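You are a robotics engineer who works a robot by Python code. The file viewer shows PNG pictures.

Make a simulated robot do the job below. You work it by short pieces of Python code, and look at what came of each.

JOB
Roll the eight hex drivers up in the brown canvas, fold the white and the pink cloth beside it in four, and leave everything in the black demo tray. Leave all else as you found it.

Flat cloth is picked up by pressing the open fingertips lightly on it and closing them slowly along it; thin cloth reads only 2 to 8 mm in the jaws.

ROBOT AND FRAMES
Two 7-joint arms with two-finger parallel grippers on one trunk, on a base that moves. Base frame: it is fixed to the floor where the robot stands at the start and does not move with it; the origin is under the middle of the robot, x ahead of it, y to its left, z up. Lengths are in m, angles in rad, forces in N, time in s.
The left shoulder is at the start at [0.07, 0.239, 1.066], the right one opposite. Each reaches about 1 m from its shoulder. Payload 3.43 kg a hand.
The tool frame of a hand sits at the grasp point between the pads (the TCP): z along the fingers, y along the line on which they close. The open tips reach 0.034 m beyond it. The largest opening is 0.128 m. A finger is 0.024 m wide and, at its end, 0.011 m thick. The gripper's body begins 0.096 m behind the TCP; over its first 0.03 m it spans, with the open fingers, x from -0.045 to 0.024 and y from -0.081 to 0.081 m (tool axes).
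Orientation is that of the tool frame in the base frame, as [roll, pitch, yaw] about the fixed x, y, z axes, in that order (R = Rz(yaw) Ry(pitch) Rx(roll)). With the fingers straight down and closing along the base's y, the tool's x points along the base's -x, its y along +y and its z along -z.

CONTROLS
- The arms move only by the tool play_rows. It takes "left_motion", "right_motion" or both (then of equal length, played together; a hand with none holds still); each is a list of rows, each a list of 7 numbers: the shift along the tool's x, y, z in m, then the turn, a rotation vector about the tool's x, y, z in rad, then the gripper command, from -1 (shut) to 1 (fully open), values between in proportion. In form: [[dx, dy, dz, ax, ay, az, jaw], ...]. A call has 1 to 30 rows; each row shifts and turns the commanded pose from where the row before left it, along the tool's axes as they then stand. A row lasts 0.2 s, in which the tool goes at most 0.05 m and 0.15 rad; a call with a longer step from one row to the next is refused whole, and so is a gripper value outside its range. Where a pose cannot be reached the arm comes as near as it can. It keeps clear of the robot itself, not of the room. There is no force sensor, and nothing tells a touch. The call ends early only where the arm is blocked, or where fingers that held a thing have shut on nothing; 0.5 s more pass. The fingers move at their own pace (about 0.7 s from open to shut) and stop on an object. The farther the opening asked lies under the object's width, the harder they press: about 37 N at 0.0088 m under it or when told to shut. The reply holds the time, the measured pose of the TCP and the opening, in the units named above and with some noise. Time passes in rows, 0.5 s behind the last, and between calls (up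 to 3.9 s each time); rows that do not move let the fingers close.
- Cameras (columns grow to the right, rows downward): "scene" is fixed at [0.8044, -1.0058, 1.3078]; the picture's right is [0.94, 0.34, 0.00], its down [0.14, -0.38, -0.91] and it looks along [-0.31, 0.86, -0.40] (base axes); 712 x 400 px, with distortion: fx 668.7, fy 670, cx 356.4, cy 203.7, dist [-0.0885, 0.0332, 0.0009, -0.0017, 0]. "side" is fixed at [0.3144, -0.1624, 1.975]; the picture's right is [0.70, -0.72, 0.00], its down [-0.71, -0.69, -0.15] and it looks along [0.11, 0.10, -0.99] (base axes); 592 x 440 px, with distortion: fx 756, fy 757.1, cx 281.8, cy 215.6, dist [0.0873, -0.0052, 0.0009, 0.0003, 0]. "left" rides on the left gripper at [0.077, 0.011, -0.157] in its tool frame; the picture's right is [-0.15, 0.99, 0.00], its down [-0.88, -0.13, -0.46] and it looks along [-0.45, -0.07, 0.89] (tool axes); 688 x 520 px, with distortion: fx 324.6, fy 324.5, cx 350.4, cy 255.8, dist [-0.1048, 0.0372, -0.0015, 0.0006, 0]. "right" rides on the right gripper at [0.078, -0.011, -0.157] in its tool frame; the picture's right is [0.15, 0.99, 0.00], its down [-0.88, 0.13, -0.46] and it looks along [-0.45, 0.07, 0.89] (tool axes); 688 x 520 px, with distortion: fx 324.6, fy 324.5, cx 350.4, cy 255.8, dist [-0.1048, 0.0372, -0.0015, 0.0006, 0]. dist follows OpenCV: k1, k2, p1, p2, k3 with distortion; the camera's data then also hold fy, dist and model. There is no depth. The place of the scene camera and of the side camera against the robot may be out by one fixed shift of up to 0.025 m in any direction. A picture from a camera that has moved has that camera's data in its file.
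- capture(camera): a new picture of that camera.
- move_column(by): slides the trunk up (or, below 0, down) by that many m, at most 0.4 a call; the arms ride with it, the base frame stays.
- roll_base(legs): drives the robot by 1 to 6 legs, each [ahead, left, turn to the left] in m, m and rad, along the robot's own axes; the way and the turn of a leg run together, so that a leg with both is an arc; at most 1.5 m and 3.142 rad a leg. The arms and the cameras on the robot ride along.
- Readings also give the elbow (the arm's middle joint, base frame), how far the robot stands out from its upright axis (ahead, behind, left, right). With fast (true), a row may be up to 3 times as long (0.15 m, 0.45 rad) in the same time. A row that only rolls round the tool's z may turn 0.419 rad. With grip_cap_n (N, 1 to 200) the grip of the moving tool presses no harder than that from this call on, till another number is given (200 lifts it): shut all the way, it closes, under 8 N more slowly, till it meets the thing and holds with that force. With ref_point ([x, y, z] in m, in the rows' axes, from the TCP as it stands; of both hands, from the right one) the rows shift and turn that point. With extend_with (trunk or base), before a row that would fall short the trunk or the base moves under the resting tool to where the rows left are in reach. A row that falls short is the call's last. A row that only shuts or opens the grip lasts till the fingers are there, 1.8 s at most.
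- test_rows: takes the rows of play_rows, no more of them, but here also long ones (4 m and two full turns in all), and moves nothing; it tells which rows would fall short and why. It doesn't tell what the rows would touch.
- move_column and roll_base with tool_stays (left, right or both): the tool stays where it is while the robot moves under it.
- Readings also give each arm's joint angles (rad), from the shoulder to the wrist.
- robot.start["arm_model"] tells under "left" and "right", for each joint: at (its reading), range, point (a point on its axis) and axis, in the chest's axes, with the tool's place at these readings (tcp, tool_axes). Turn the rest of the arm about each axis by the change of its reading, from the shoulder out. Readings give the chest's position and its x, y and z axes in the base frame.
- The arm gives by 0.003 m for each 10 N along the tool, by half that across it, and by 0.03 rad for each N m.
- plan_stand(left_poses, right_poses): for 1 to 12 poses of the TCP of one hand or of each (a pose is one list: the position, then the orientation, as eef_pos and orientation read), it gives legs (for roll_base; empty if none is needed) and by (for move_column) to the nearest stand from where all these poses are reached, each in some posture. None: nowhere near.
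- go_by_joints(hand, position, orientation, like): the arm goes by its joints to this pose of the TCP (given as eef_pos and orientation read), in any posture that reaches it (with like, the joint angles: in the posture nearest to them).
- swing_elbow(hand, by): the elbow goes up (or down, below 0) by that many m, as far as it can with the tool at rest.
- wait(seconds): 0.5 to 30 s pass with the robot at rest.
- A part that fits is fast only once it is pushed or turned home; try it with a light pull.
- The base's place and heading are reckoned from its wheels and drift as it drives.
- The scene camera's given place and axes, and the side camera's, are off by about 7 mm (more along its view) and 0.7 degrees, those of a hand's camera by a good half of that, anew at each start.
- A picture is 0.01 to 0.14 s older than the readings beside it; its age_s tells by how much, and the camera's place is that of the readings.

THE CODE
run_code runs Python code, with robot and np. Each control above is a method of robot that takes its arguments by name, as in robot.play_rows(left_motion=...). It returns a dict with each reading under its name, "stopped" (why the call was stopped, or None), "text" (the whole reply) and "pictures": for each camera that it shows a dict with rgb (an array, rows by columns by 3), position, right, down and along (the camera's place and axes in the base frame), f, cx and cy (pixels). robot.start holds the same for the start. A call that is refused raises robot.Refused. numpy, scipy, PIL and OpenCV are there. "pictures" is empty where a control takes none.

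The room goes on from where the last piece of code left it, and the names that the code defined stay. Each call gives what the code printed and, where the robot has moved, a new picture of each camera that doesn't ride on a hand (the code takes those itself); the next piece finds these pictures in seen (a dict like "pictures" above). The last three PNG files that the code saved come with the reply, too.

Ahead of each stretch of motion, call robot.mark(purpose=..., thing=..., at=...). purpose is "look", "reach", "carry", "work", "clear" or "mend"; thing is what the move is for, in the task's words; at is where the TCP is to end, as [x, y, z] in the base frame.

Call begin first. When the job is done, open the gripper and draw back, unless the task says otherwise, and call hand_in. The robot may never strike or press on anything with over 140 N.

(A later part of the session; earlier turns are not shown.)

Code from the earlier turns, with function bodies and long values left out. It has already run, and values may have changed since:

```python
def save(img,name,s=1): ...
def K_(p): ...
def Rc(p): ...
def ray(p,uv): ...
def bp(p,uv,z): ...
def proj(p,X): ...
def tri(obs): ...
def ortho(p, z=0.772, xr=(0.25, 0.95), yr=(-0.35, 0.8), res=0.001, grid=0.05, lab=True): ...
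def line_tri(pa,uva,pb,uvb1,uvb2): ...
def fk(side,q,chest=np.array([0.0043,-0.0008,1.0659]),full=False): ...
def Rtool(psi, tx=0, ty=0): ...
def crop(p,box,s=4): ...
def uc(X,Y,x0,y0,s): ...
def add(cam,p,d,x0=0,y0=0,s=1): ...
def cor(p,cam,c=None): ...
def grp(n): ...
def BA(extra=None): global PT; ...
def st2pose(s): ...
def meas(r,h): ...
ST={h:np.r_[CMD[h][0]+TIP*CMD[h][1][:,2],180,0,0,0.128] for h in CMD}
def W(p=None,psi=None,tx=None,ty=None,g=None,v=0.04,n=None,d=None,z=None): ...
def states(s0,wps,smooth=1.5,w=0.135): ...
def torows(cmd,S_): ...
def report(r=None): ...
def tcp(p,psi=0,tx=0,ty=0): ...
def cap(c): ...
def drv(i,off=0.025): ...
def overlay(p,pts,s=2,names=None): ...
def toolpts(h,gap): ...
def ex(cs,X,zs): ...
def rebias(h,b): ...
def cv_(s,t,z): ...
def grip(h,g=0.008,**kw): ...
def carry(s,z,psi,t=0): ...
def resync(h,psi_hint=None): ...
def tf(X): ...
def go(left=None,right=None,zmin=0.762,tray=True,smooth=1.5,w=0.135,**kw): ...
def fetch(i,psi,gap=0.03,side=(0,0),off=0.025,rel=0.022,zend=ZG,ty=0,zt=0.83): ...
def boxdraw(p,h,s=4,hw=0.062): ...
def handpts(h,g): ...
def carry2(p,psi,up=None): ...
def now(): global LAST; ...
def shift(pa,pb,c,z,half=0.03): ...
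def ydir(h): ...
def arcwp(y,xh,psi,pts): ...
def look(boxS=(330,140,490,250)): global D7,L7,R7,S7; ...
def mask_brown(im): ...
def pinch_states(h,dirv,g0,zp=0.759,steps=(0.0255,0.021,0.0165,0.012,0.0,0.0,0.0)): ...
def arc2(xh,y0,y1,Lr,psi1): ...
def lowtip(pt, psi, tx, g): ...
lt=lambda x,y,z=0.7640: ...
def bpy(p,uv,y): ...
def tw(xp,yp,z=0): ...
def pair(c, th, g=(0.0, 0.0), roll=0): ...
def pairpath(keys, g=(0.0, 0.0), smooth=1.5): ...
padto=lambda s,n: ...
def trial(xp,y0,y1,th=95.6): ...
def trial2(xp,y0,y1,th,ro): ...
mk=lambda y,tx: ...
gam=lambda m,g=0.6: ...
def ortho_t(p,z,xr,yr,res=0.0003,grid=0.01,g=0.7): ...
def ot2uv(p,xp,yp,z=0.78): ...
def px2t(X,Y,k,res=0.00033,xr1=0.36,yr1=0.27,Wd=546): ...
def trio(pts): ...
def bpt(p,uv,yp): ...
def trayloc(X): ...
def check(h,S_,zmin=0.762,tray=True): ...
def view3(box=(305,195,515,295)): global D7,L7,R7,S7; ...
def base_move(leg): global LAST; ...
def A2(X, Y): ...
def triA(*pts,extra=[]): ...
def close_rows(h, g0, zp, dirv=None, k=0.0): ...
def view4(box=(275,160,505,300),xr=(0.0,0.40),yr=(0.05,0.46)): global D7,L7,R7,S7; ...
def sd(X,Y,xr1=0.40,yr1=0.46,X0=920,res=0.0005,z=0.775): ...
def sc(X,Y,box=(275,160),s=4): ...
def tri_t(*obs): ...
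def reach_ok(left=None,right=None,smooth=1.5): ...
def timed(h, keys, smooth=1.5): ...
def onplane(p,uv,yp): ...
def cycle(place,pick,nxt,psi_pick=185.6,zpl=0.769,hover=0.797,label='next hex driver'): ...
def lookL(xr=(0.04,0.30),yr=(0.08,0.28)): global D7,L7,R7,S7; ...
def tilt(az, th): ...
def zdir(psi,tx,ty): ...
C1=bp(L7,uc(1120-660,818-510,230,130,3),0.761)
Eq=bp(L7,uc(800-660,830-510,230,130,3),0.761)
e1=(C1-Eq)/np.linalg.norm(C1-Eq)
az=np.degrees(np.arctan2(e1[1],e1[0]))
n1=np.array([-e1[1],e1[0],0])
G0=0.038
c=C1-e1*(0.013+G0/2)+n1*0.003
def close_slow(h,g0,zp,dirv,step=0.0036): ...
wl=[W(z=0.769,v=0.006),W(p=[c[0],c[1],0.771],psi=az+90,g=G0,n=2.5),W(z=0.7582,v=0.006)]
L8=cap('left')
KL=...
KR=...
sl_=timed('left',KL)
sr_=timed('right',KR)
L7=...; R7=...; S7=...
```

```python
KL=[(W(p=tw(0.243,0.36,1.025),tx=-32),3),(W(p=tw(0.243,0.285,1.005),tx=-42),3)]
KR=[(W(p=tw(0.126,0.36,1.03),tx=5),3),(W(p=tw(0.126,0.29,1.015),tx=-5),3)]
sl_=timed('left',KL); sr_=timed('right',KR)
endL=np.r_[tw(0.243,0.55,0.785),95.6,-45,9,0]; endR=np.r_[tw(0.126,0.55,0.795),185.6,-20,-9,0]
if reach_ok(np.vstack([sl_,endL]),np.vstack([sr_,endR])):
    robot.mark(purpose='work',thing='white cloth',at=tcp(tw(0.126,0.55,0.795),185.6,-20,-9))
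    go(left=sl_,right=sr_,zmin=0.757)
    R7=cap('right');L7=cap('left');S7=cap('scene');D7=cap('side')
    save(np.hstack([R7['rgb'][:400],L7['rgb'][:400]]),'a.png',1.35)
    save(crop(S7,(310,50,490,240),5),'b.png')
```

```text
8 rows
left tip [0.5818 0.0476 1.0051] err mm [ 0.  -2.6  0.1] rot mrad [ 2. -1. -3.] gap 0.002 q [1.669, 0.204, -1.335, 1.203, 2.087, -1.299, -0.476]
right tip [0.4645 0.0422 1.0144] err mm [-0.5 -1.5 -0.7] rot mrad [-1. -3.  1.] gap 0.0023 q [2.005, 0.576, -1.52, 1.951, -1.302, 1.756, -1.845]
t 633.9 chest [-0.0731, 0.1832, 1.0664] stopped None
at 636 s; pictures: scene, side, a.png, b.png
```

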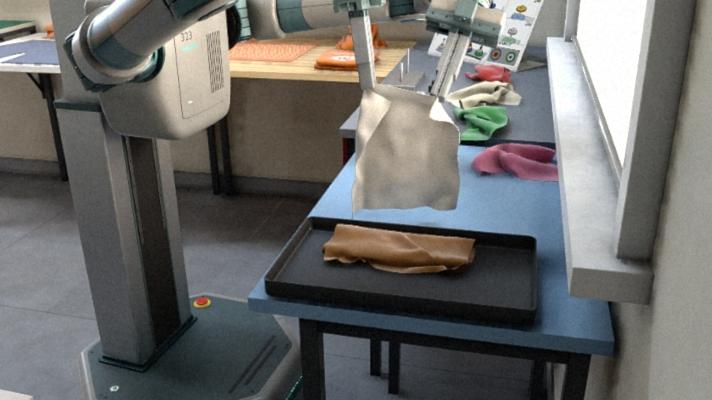

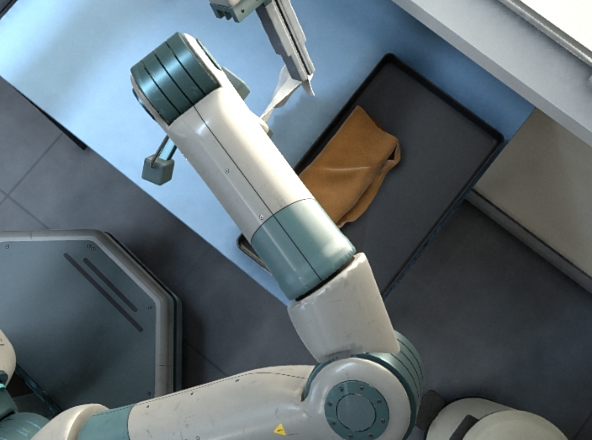

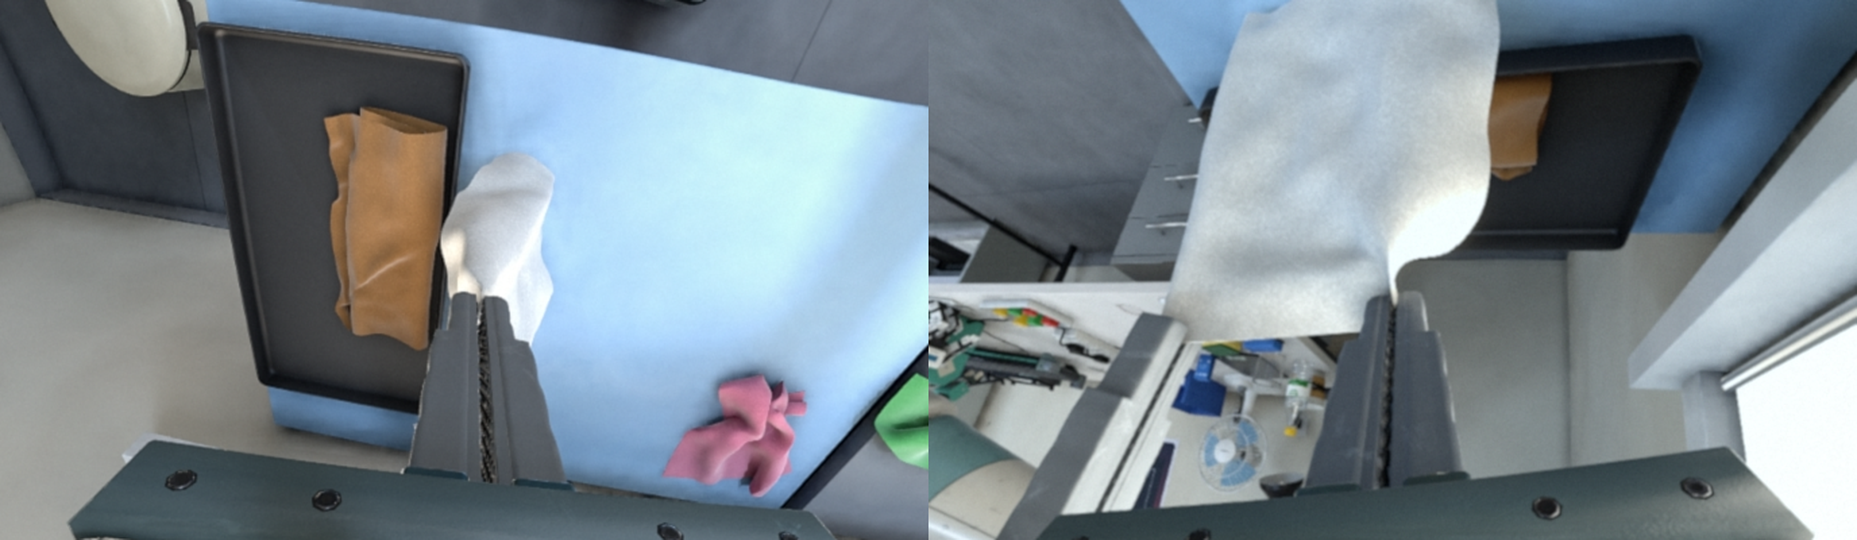

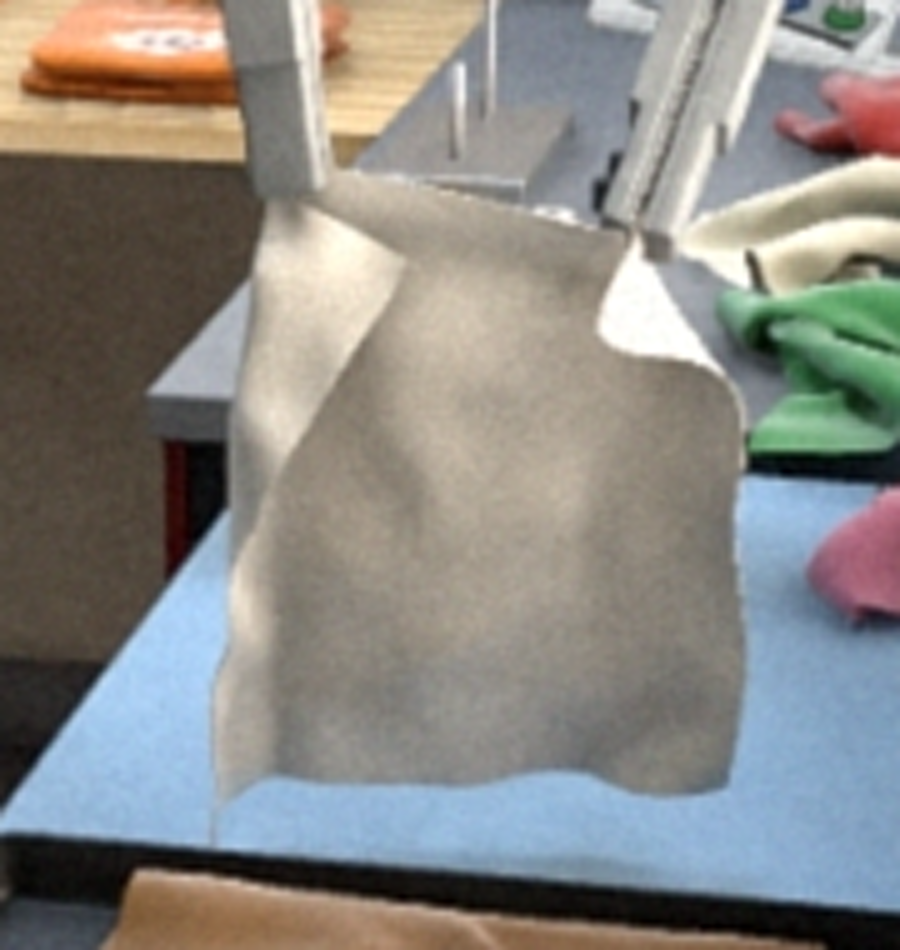

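```python
KL=[(W(p=tw(0.238,0.32,0.978),tx=-48),2.5),(W(p=tw(0.228,0.40,0.968),tx=-50),4),(W(p=tw(0.226,0.50,0.875),tx=-48),5)]
KR=[(W(p=tw(0.121,0.325,0.985),tx=-8),2.5),(W(p=tw(0.111,0.405,0.975),tx=-10),4),(W(p=tw(0.109,0.505,0.882),tx=-12),5)]
sl_=timed('left',KL); sr_=timed('right',KR)
endL=np.r_[tw(0.226,0.585,0.785),95.6,-45,9,0]; endR=np.r_[tw(0.109,0.59,0.795),185.6,-12,-9,0]
if reach_ok(np.vstack([sl_,endL]),np.vstack([sr_,endR])):
    go(left=sl_,right=sr_,zmin=0.757)
    R7=cap('right');L7=cap('left');S7=cap('scene');D7=cap('side')
    save(np.hstack([R7['rgb'][:400],L7['rgb'][:400]]),'a.png',1.35)
    save(crop(S7,(320,90,500,230),6),'b.png')
```

```text
13 rows
left tip [0.5431 0.2611 0.8749] err mm [-0.7 -1.4  0. ] rot mrad [ 2. -2. -5.] gap 0.002 q [1.374, 0.712, -1.281, 1.583, 2.114, -1.223, -0.721]
right tip [0.4259 0.2557 0.8819] err mm [-1.1 -0.4 -0.1] rot mrad [ 2. -1.  1.] gap 0.0023 q [1.855, 0.014, -1.662, 1.785, -1.433, 1.662, -1.489]
t 642.1 chest [-0.0732, 0.1851, 1.0664] stopped None
at 642 s; pictures: scene, side, a.png, b.png
```

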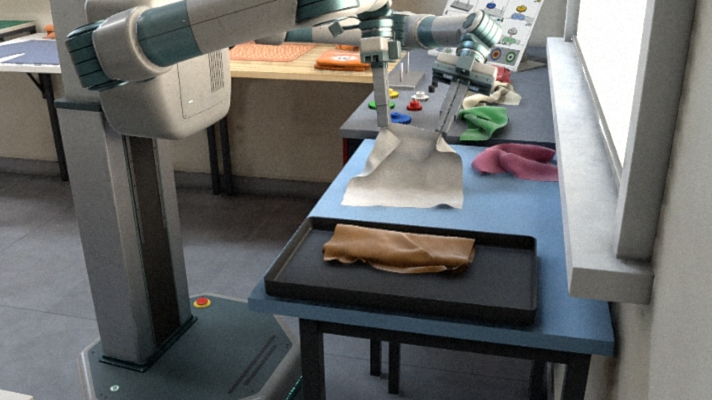

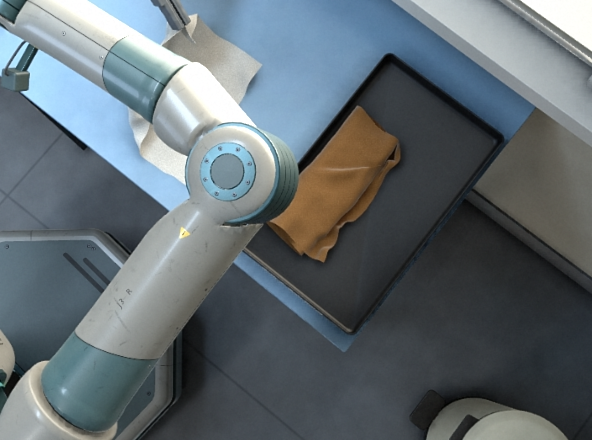

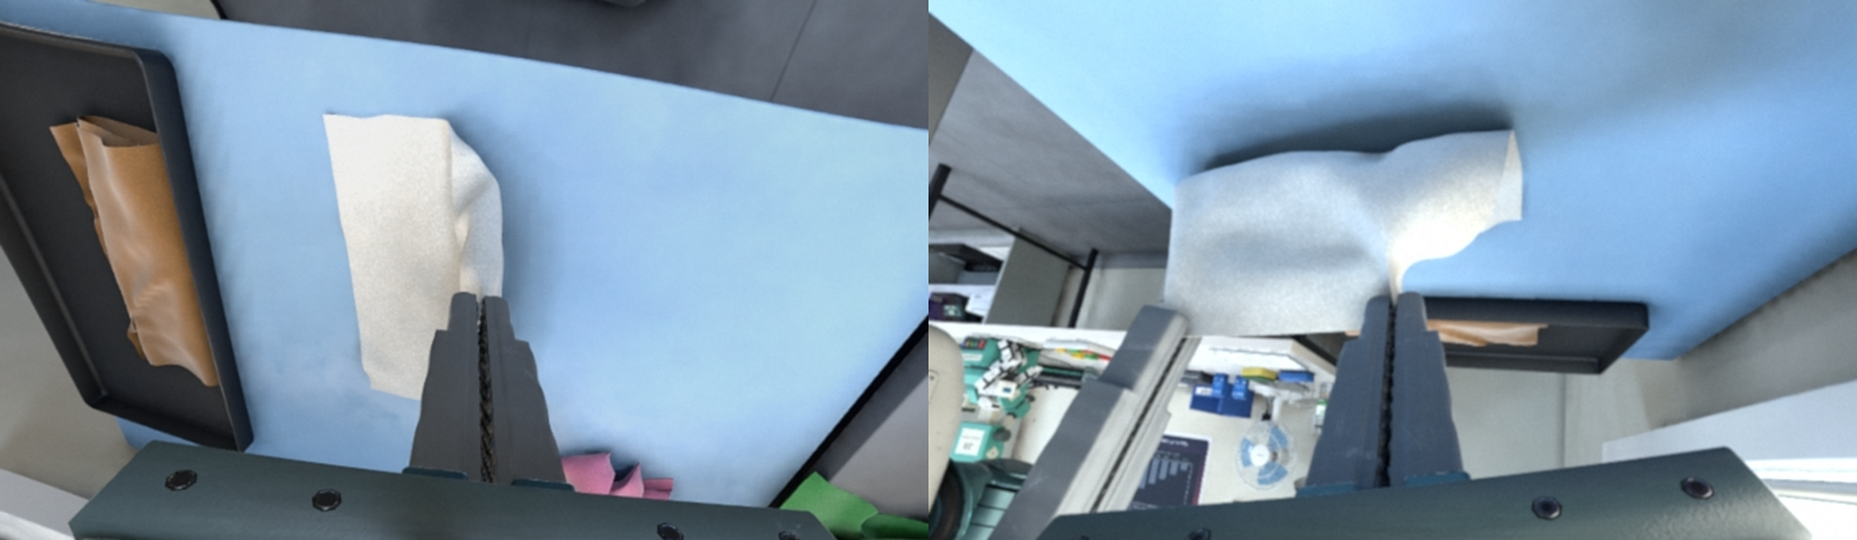

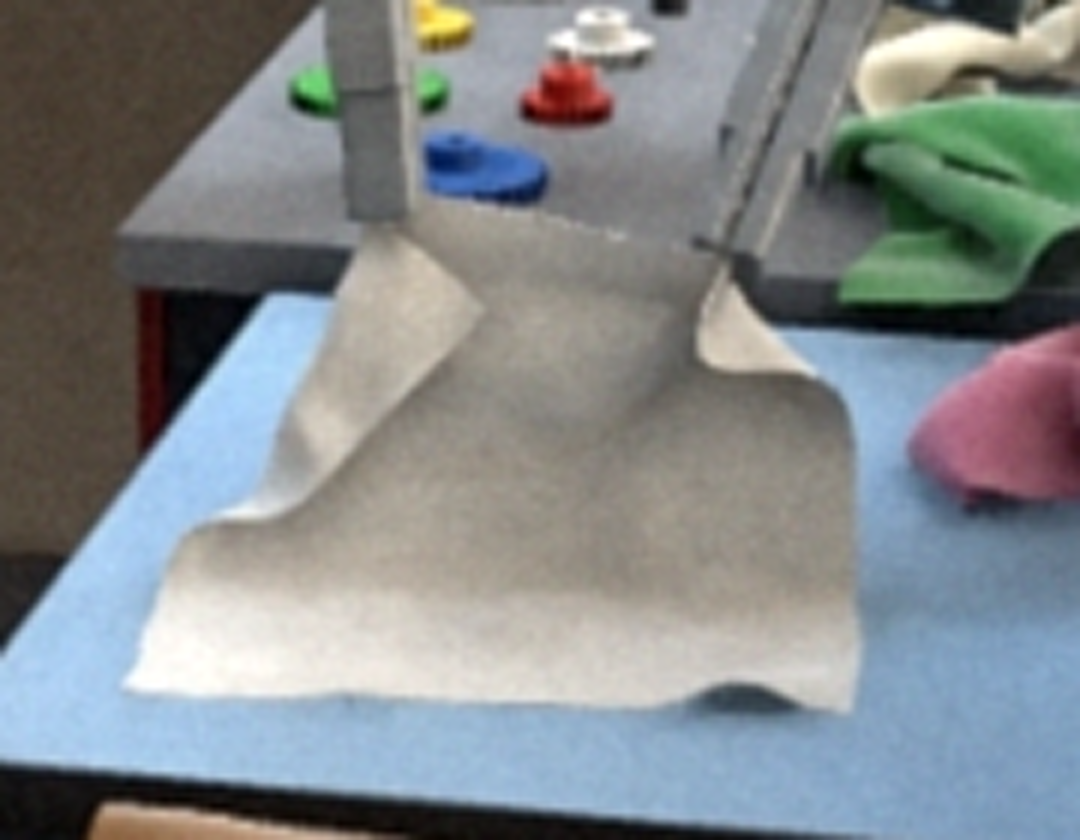

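```python
KL=[(W(p=tw(0.226,0.555,0.825),tx=-47),3),(W(p=tw(0.226,0.583,0.788),tx=-45),3)]
KR=[(W(p=tw(0.109,0.56,0.832),tx=-12),3),(W(p=tw(0.109,0.588,0.795),tx=-12),3)]
go(left=timed('left',KL),right=timed('right',KR),zmin=0.757,quiet=True)
S8=cap('scene');R8=cap('right')
robot.mark(purpose='clear',thing='white cloth',at=tcp(tw(0.085,0.60,0.84),185.6,-8,-9))
wl=[W(d=[0,0,0.001],g=0.03,n=2),W(p=tw(0.23,0.612,0.795),tx=-40,v=0.012),W(p=tw(0.245,0.615,0.84),tx=-20,g=0.038,v=0.025)]
wr=[W(d=[0,0,0.001],g=0.03,n=2),W(p=tw(0.10,0.60,0.808),v=0.01),W(p=tw(0.085,0.59,0.84),tx=-8,g=0.038,v=0.02)]
if reach_ok(wl,wr):
    go(left=wl,right=wr,smooth=1)
    R7=cap('right');L7=cap('left');S7=cap('scene');D7=cap('side')
    save(np.hstack([R7['rgb'][:400],L7['rgb'][:400]]),'a.png',1.35)
    save(np.hstack([crop(S8,(325,125,485,220),5),crop(S7,(325,125,485,220),5)]),'b.png')
```

```text
8 rows
left tip [0.5514 0.378  0.8406] err mm [-0.3 -0.9  0.7] rot mrad [ 4. -1.  2.] gap 0.038 q [1.522, 0.719, -1.414, 1.534, 1.874, -1.546, -0.653]
right tip [0.3944 0.3381 0.8404] err mm [-0.5 -0.1  0.3] rot mrad [-1. -3. -4.] gap 0.038 q [1.791, -0.148, -1.677, 1.705, -1.492, 1.585, -1.393]
t 647.2 chest [-0.0733, 0.1856, 1.067] stopped None
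at 647 s; pictures: scene, side, a.png, b.png
```

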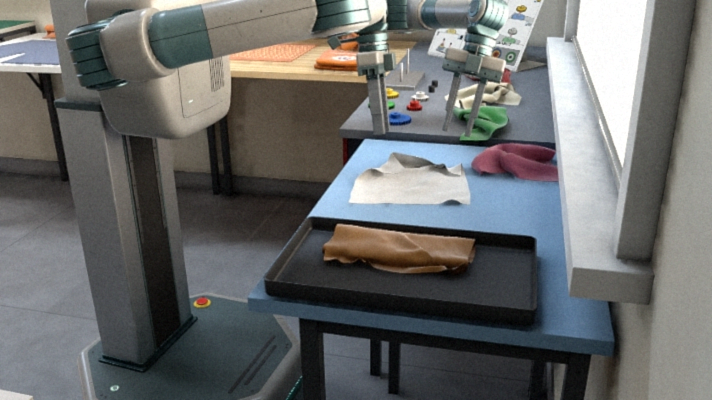

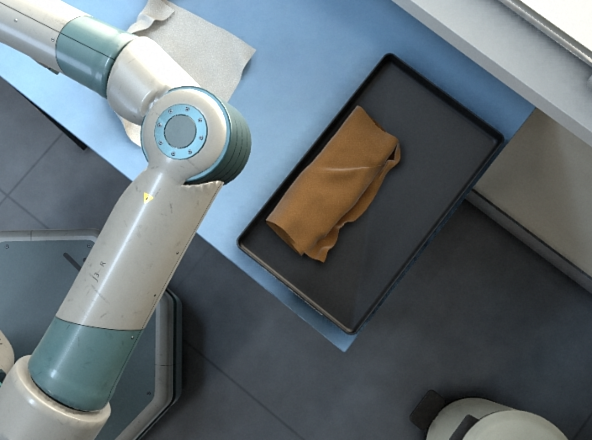

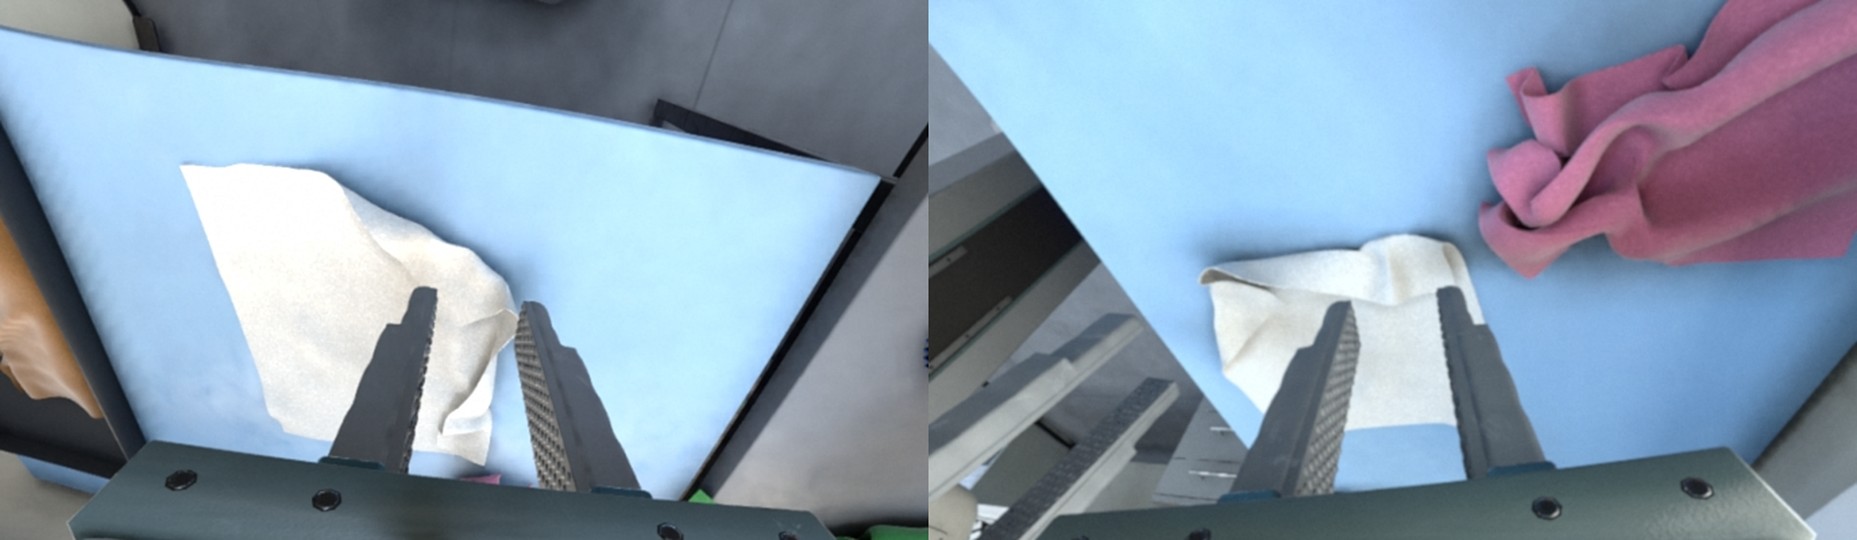

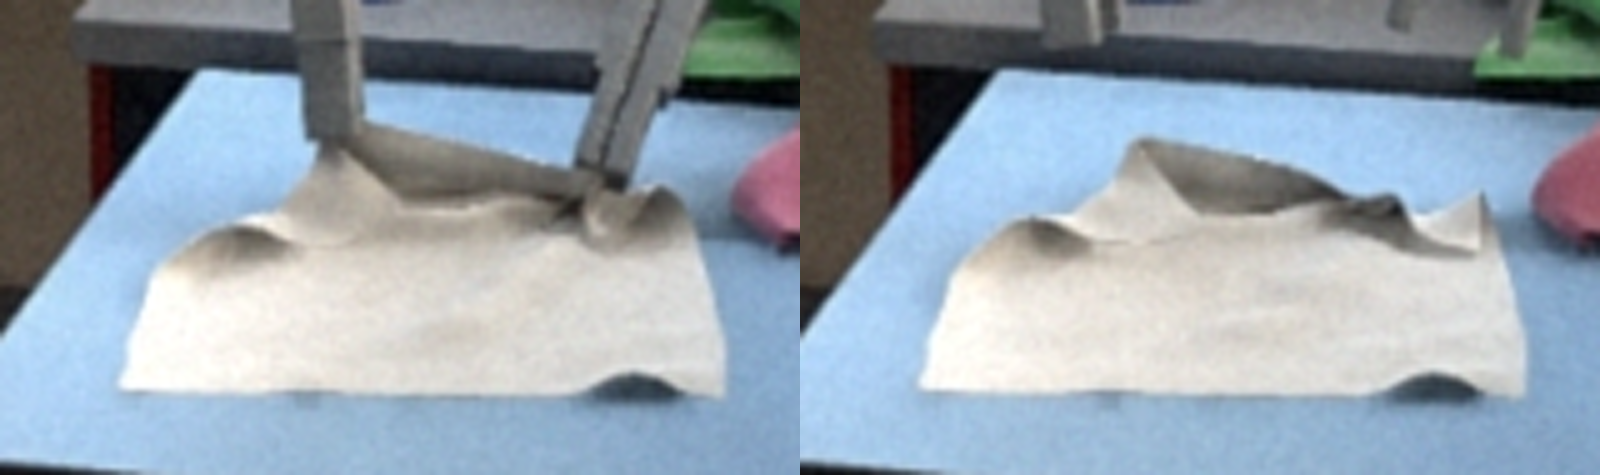

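```python
save(np.hstack([ortho_t(R7,0.765,(0.03,0.33),(0.35,0.65),res=0.0004,grid=0.02,g=1.6),ortho_t(L7,0.765,(0.03,0.33),(0.35,0.65),res=0.0004,grid=0.02,g=1.6)]),'a.png')
save(np.hstack([gam(crop(R7,(230,110,410,360),4),1.6),gam(crop(L7,(180,130,430,330),5),1.6)]),'b.png')
```

```text
at 647 s; pictures: a.png, b.png
```

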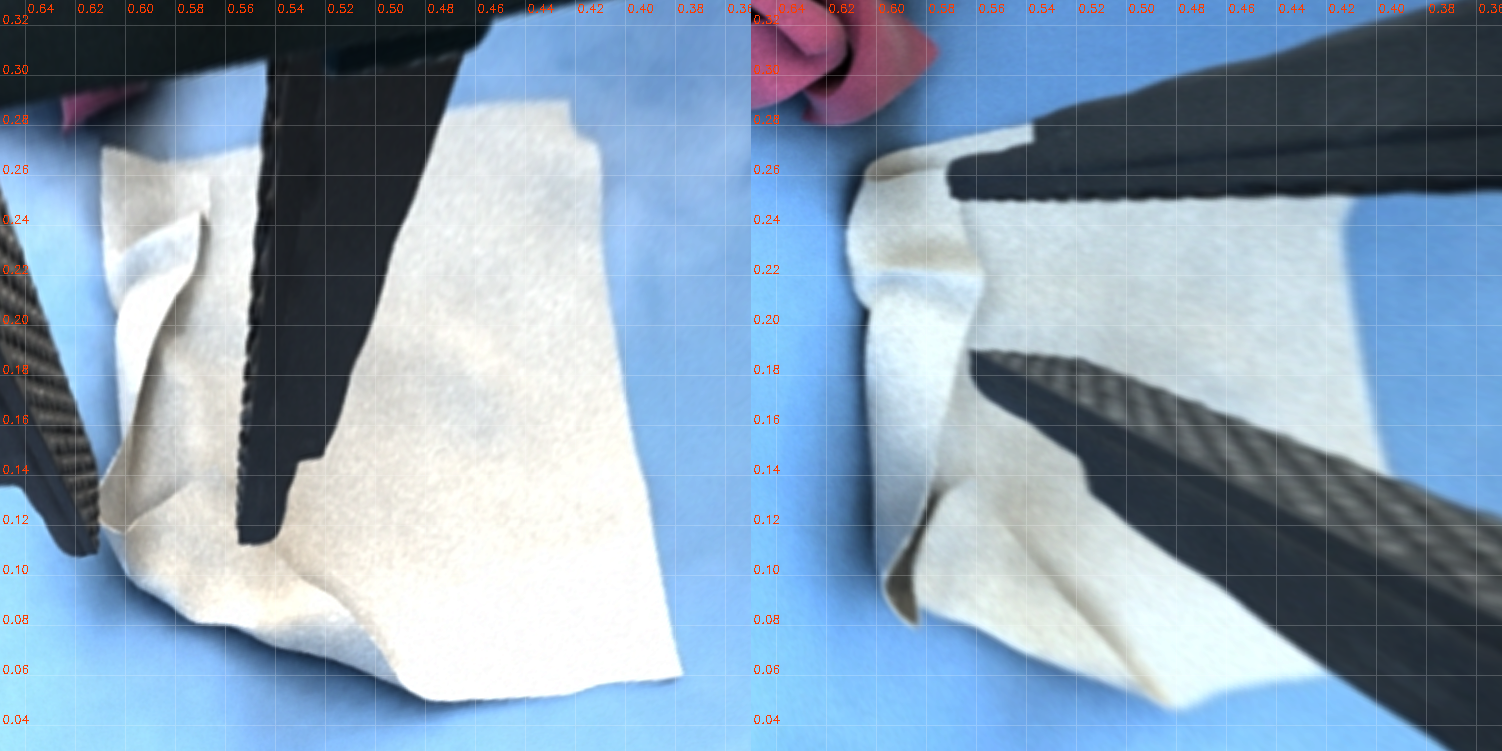

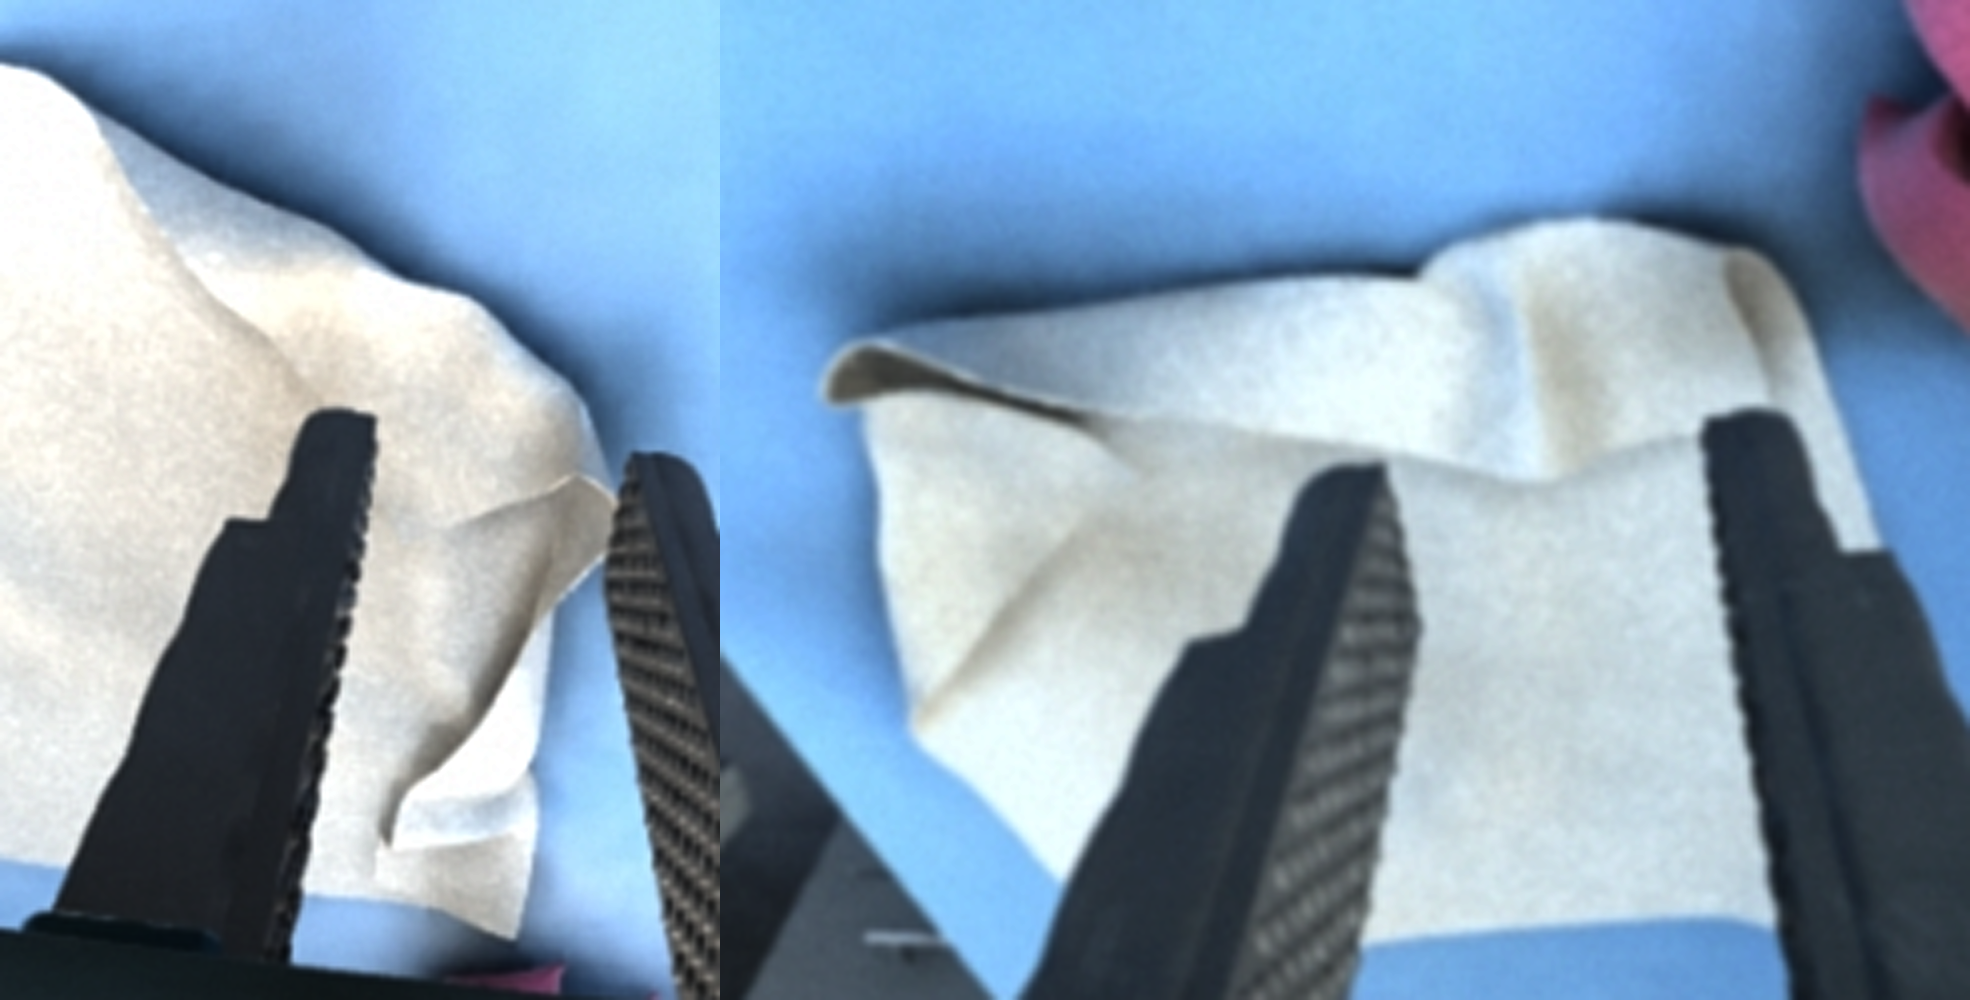

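```python
wl=[W(p=tw(0.265,0.56,0.83),psi=55,tx=-8,ty=12,g=0.0),W(p=tw(0.262,0.515,0.795),psi=15.6,tx=0,v=0.025),W(z=0.772,v=0.014),W(z=0.7628,v=0.006)]
wr=[W(p=tw(0.10,0.57,0.835),g=0.0,n=5),W(p=tw(0.152,0.561,0.80),psi=175,tx=0,ty=-12,n=6),W(z=0.776,v=0.014),W(z=0.7655,v=0.006)]
wr2=[W(p=tw(0.03,0.615,0.7655),v=0.016),W(p=tw(0.018,0.615,0.785),v=0.016),W(p=tw(0.03,0.56,0.83),psi=195.6,ty=0,g=0.038,v=0.03)]
if reach_ok(wl,wr+wr2):
    robot.mark(purpose='work',thing='turned-over corner of the white cloth',at=tcp(tw(0.03,0.615,0.7655),175,0,-12))
    go(left=wl,right=wr,zmin=0.757,smooth=1.2)
    R8=cap('right')
    go(right=wr2,zmin=0.757,smooth=1.2)
    R7=cap('right');L7=cap('left');S7=cap('scene');D7=cap('side')
    save(np.hstack([gam(R7['rgb'][:400],1.4),gam(L7['rgb'][:400],1.4)]),'a.png',1.35)
    save(np.hstack([gam(crop(R8,(200,110,500,348),2),1.5),crop(S7,(325,125,485,220),5)[:475].repeat(1,0)[:476] if False else np.pad(crop(S7,(325,125,485,220),5),((0,1),(0,0),(0,0)))]),'b.png')
```

```text
16 rows
left tip [0.5787 0.2804 0.7639] err mm [ 0.4 -0.5  1.1] rot mrad [ 1. -0.  3.] gap 0.0 q [1.496, 0.321, -1.529, 1.269, 1.662, -1.688, -1.92]
right tip [0.4645 0.315  0.766 ] err mm [ 0.1 -1.   0.5] rot mrad [-1. -0.  3.] gap 0.0 q [1.663, -0.005, -1.761, 1.723, -1.723, 1.405, -1.297]
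t 650.8 chest [-0.073, 0.1845, 1.065] stopped None
15 rows
left tip [0.5788 0.2808 0.7639] err mm [ 0.5 -0.1  1.1] rot mrad [ 1. -0.  3.] gap 0.0 q [1.492, 0.321, -1.529, 1.269, 1.66, -1.686, -1.92]
right tip [0.343  0.3018 0.83  ] err mm [-0.  -1.4  0. ] rot mrad [2. 0. 0.] gap 0.0383 q [1.705, 0.019, -1.604, 1.927, -1.461, 1.494, -1.504]
t 654.3 chest [-0.0731, 0.1845, 1.0671] stopped None
at 654 s; pictures: scene, side, a.png, b.png
```

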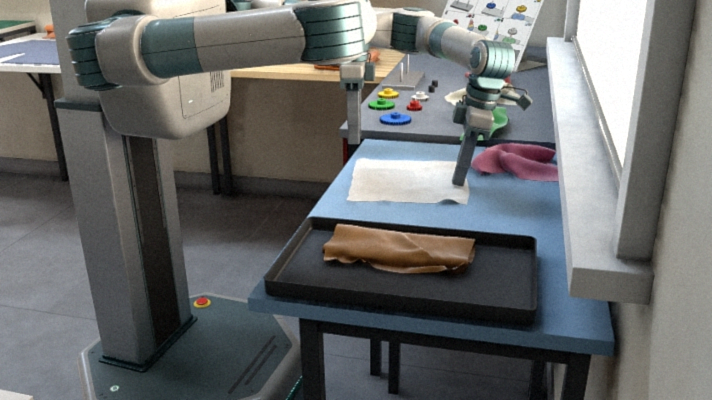

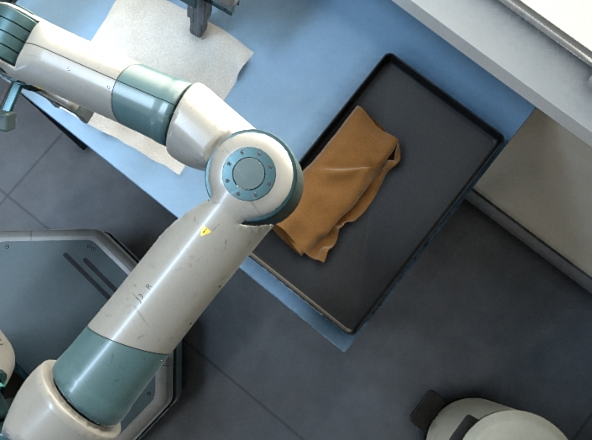

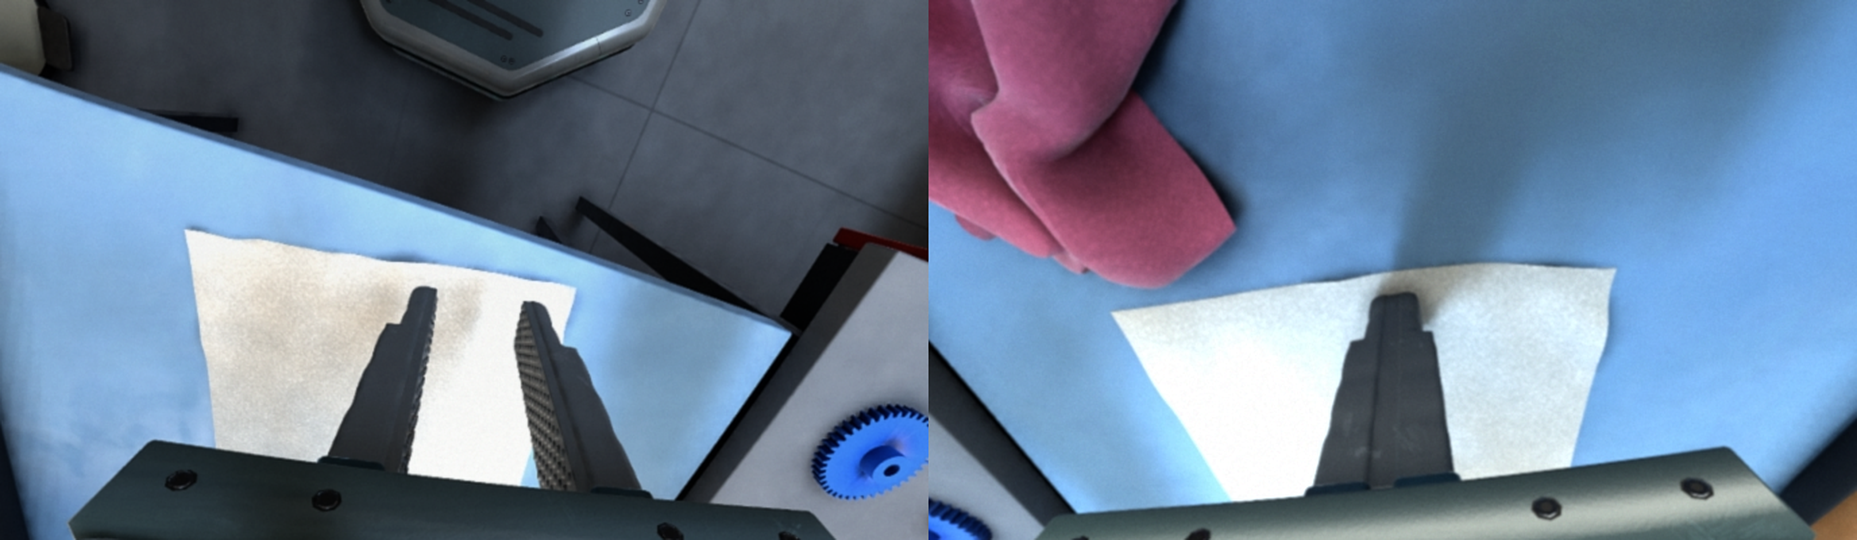

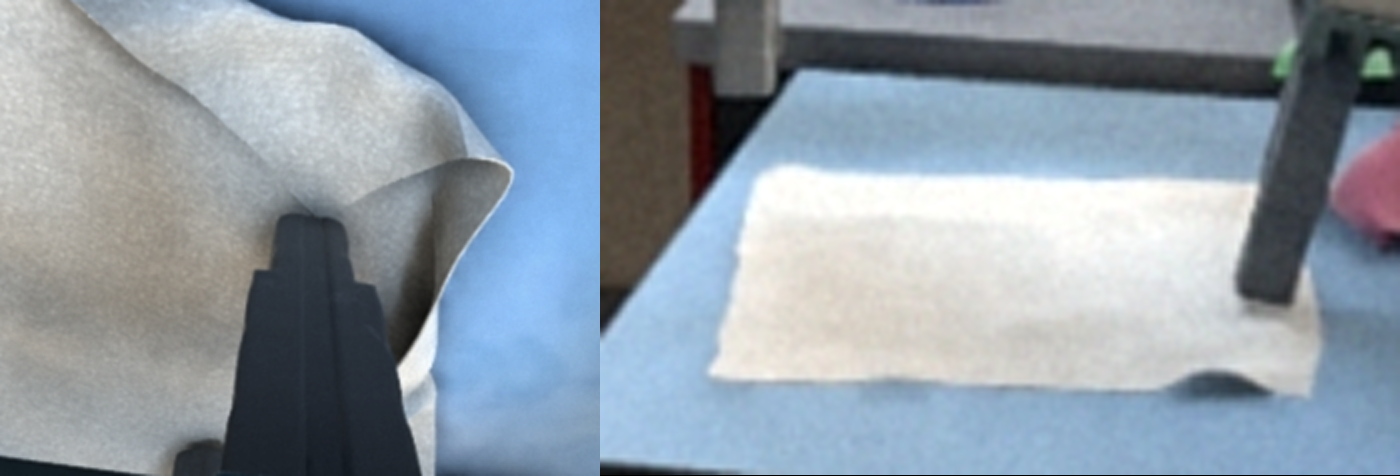

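```python
cs={}
for nm,(X,Y) in dict(n0=(185,229),n1=(576,287),f0=(1616,269),f1=(1112,313)).items():
    p,uv=A2(X,Y); cs[nm]=tf(bp(p,uv,0.761))[:2]; print(nm,cs[nm].round(4))
print([np.linalg.norm(cs[a]-cs[b]).round(4) for a,b in[('n0','n1'),('f0','f1'),('n0','f0'),('n1','f1')]])
save(np.hstack([ortho_t(R7,0.761,(0.0,0.33),(0.35,0.68),res=0.0006,grid=0.02,g=1.4),ortho_t(L7,0.761,(0.0,0.33),(0.35,0.68),res=0.0006,grid=0.02,g=1.4),ortho_t(D7,0.761,(0.0,0.33),(0.35,0.68),res=0.0006,grid=0.02,g=1.4)]),'a.png')
```

```text
n0 [0.0554 0.3828]
n1 [0.0166 0.6207]
f0 [0.2908 0.4207]
f1 [0.2555 0.6585]
[np.float64(0.241), np.float64(0.2404), np.float64(0.2384), np.float64(0.2419)]
at 654 s; pictures: a.png
```

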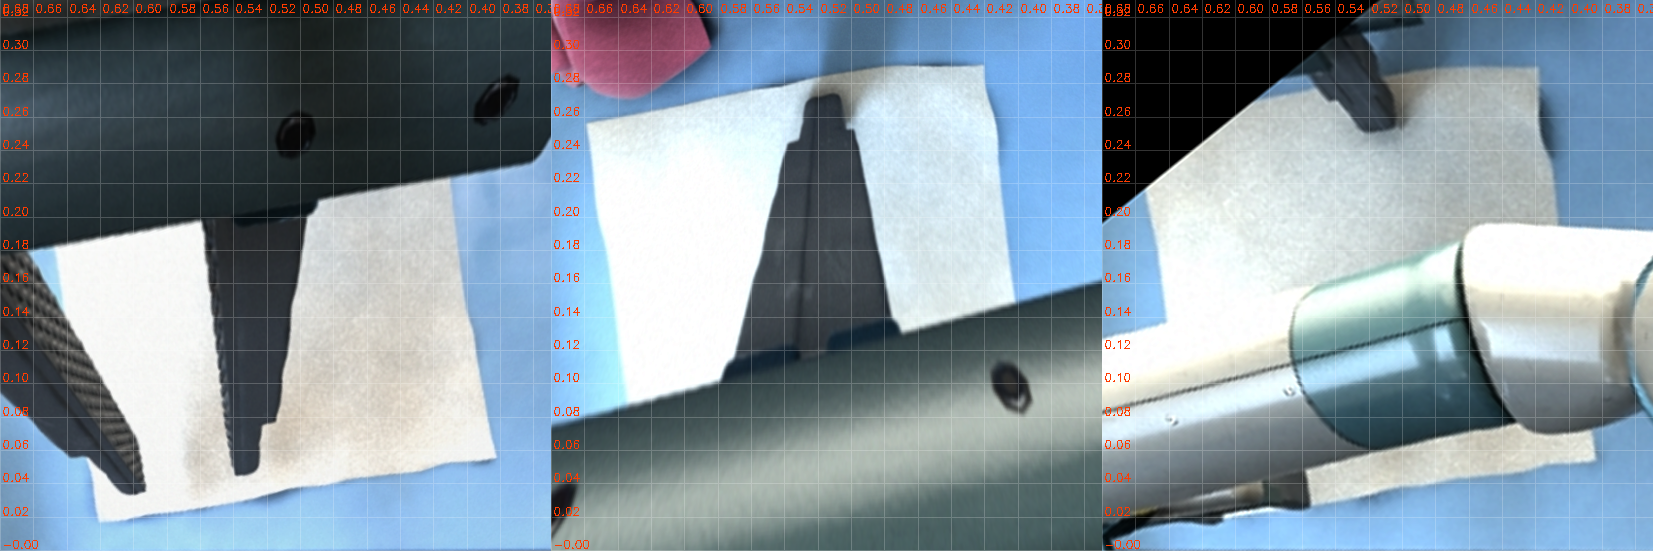

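```python
cN=tw(0.0474,0.503); cF=tw(0.2716,0.5388)
wl=[W(z=0.778,v=0.01),W(p=cF+[0,0,0.782],psi=14.6,ty=0,g=0.04,n=4),W(z=0.768,v=0.01),W(z=0.7585,v=0.006)]
wr=[W(p=cN+[0,0,0.79],psi=194.6,g=0.04,v=0.018),W(z=0.768,v=0.012),W(z=0.7585,v=0.006)]
if reach_ok(wl,wr):
    robot.mark(purpose='reach',thing='middle of the white cloth',at=tcp(cN+[0,0,0.7585],194.6))
    go(left=wl,right=wr,zmin=0.757,smooth=1)
    go(left=close_slow('left',0.04,0.7585,[0,0,0],0.0056),right=close_slow('right',0.04,0.7585,[0,0,0],0.0056),zmin=0.757)
    R8=cap('right');L8=cap('left')
    save(np.hstack([gam(R8['rgb'][:400],1.4),gam(L8['rgb'][:400],1.4)]),'a.png',1.35)
```

```text
10 rows
left tip [0.5854 0.305  0.7613] err mm [-0.2 -0.6  2.8] rot mrad [ 2. -3.  0.] gap 0.0403 q [1.491, 0.443, -1.534, 1.515, 1.492, -1.569, -1.826]
right tip [0.3659 0.2468 0.7613] err mm [-0.1 -1.3  2.8] rot mrad [ 2. -2.  2.] gap 0.0383 q [1.602, 0.152, -1.7, 1.993, -1.6, 1.443, -1.546]
t 656.6 chest [-0.0741, 0.1843, 1.0673] stopped None
7 rows
left tip [0.5856 0.3048 0.7612] err mm [-0.  -0.6  2.1] rot mrad [-3. -3.  0.] gap 0.0023 q [1.492, 0.445, -1.543, 1.515, 1.496, -1.557, -1.827]
right tip [0.3661 0.247  0.7613] err mm [ 0.3 -1.   2.2] rot mrad [-1.  2.  2.] gap 0.0023 q [1.611, 0.148, -1.716, 1.99, -1.593, 1.429, -1.55]
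t 664.0 chest [-0.0739, 0.1843, 1.0695] stopped None
at 664 s; pictures: scene, side, a.png
```

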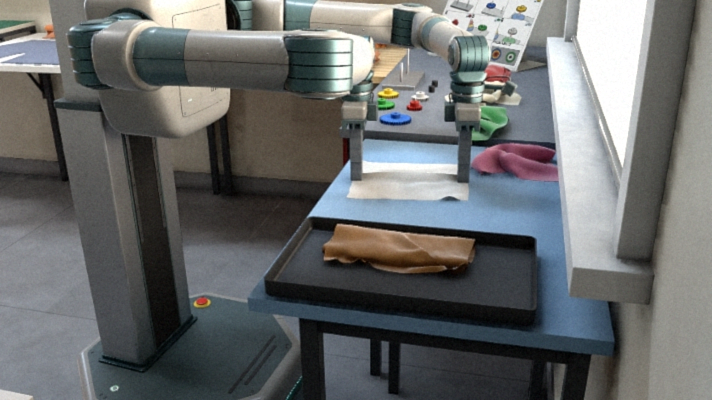

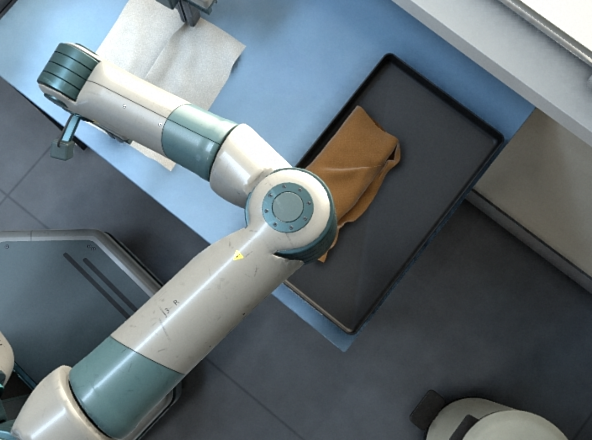

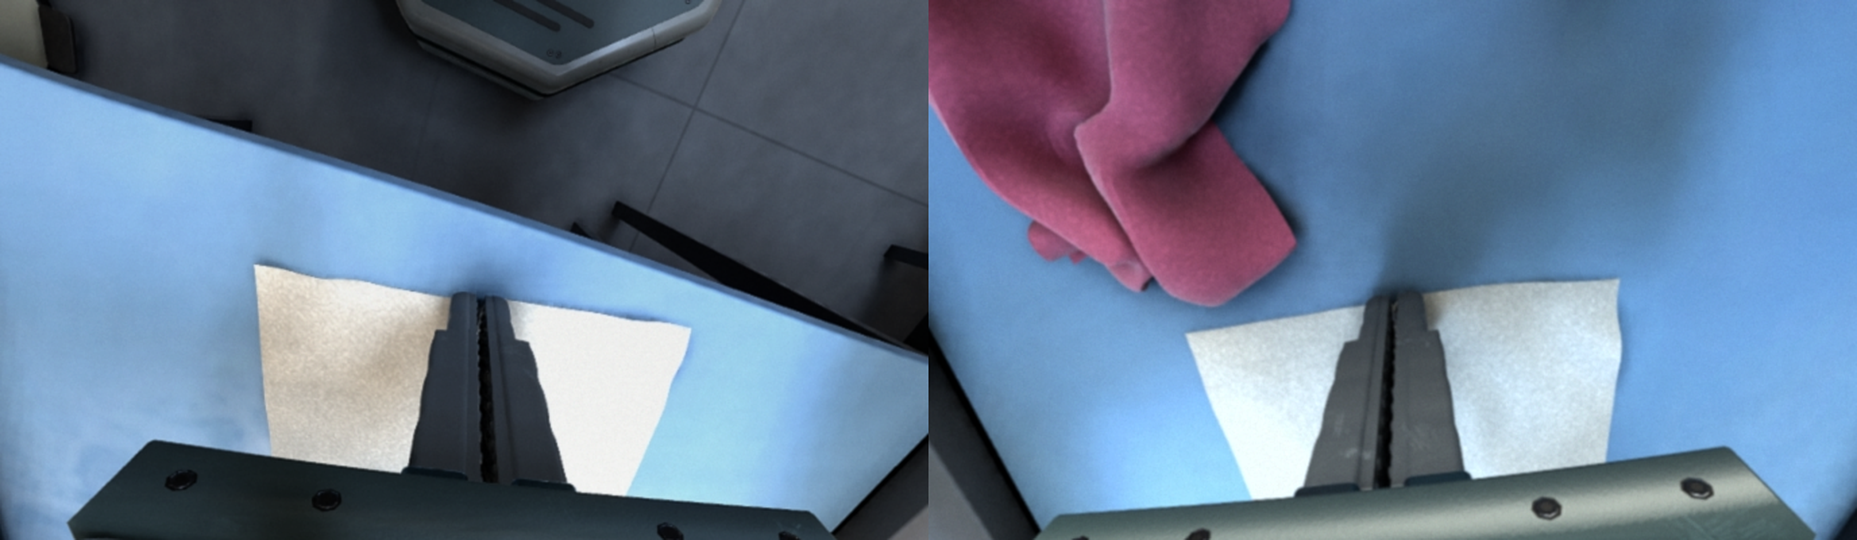

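```python
R7,L7=R8,L8
for nm,(X,Y),h in [('n0',(254,264),'right'),('n1',(691,327),'right'),('f0',(1619,279),'left'),('f1',(1186,334),'left')]:
    p,uv=A2(X,Y); print(nm,np.linalg.norm((bp(p,uv,0.761)-ST[h][:3])[:2]).round(4))
wl=[(W(p=cF+[0,0,0.80]),3),(W(p=tw(0.278,0.535,0.855),psi=13),3),(W(p=tw(0.305,0.50,0.882),psi=5.6),3)]
wr=[(W(p=cN+[0,0,0.80]),3),(W(p=tw(0.0525,0.505,0.855),psi=193),3),(W(p=tw(0.078,0.50,0.882),psi=185.6),3)]
sl_=timed('left',wl); sr_=timed('right',wr); print(np.linalg.norm(sl_[:,:3]-sr_[:,:3],axis=1).round(3))
if reach_ok(sl_,sr_):
    robot.mark(purpose='work',thing='white cloth, first fold',at=tcp(tw(0.078,0.36,0.772),185.6,35,0))
    go(left=sl_,right=sr_,zmin=0.757)
    R7=cap('right');L7=cap('left');S7=cap('scene');D7=cap('side')
    save(np.hstack([gam(R7['rgb'][:400],1.4),gam(L7['rgb'][:400],1.4)]),'a.png',1.35)
    save(crop(S7,(330,100,510,220),6),'b.png')
```

```text
n0 0.1053
n1 0.1034
f0 0.1029
f1 0.1027
[0.227 0.227 0.227 0.227 0.227 0.227 0.227 0.227 0.227 0.227 0.227]
11 rows
left tip [0.6229 0.2692 0.8826] err mm [ 0.2 -1.1  0.6] rot mrad [ 2. -2.  0.] gap 0.0023 q [1.67, 0.311, -1.492, 1.292, 1.627, -1.7, -2.063]
right tip [0.3968 0.2464 0.882 ] err mm [ 0.1 -1.7  0. ] rot mrad [ 4. -2.  4.] gap 0.0023 q [1.784, 0.173, -1.566, 1.894, -1.365, 1.541, -1.513]
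t 666.9 chest [-0.0729, 0.1842, 1.066] stopped None
at 667 s; pictures: scene, side, a.png, b.png
```

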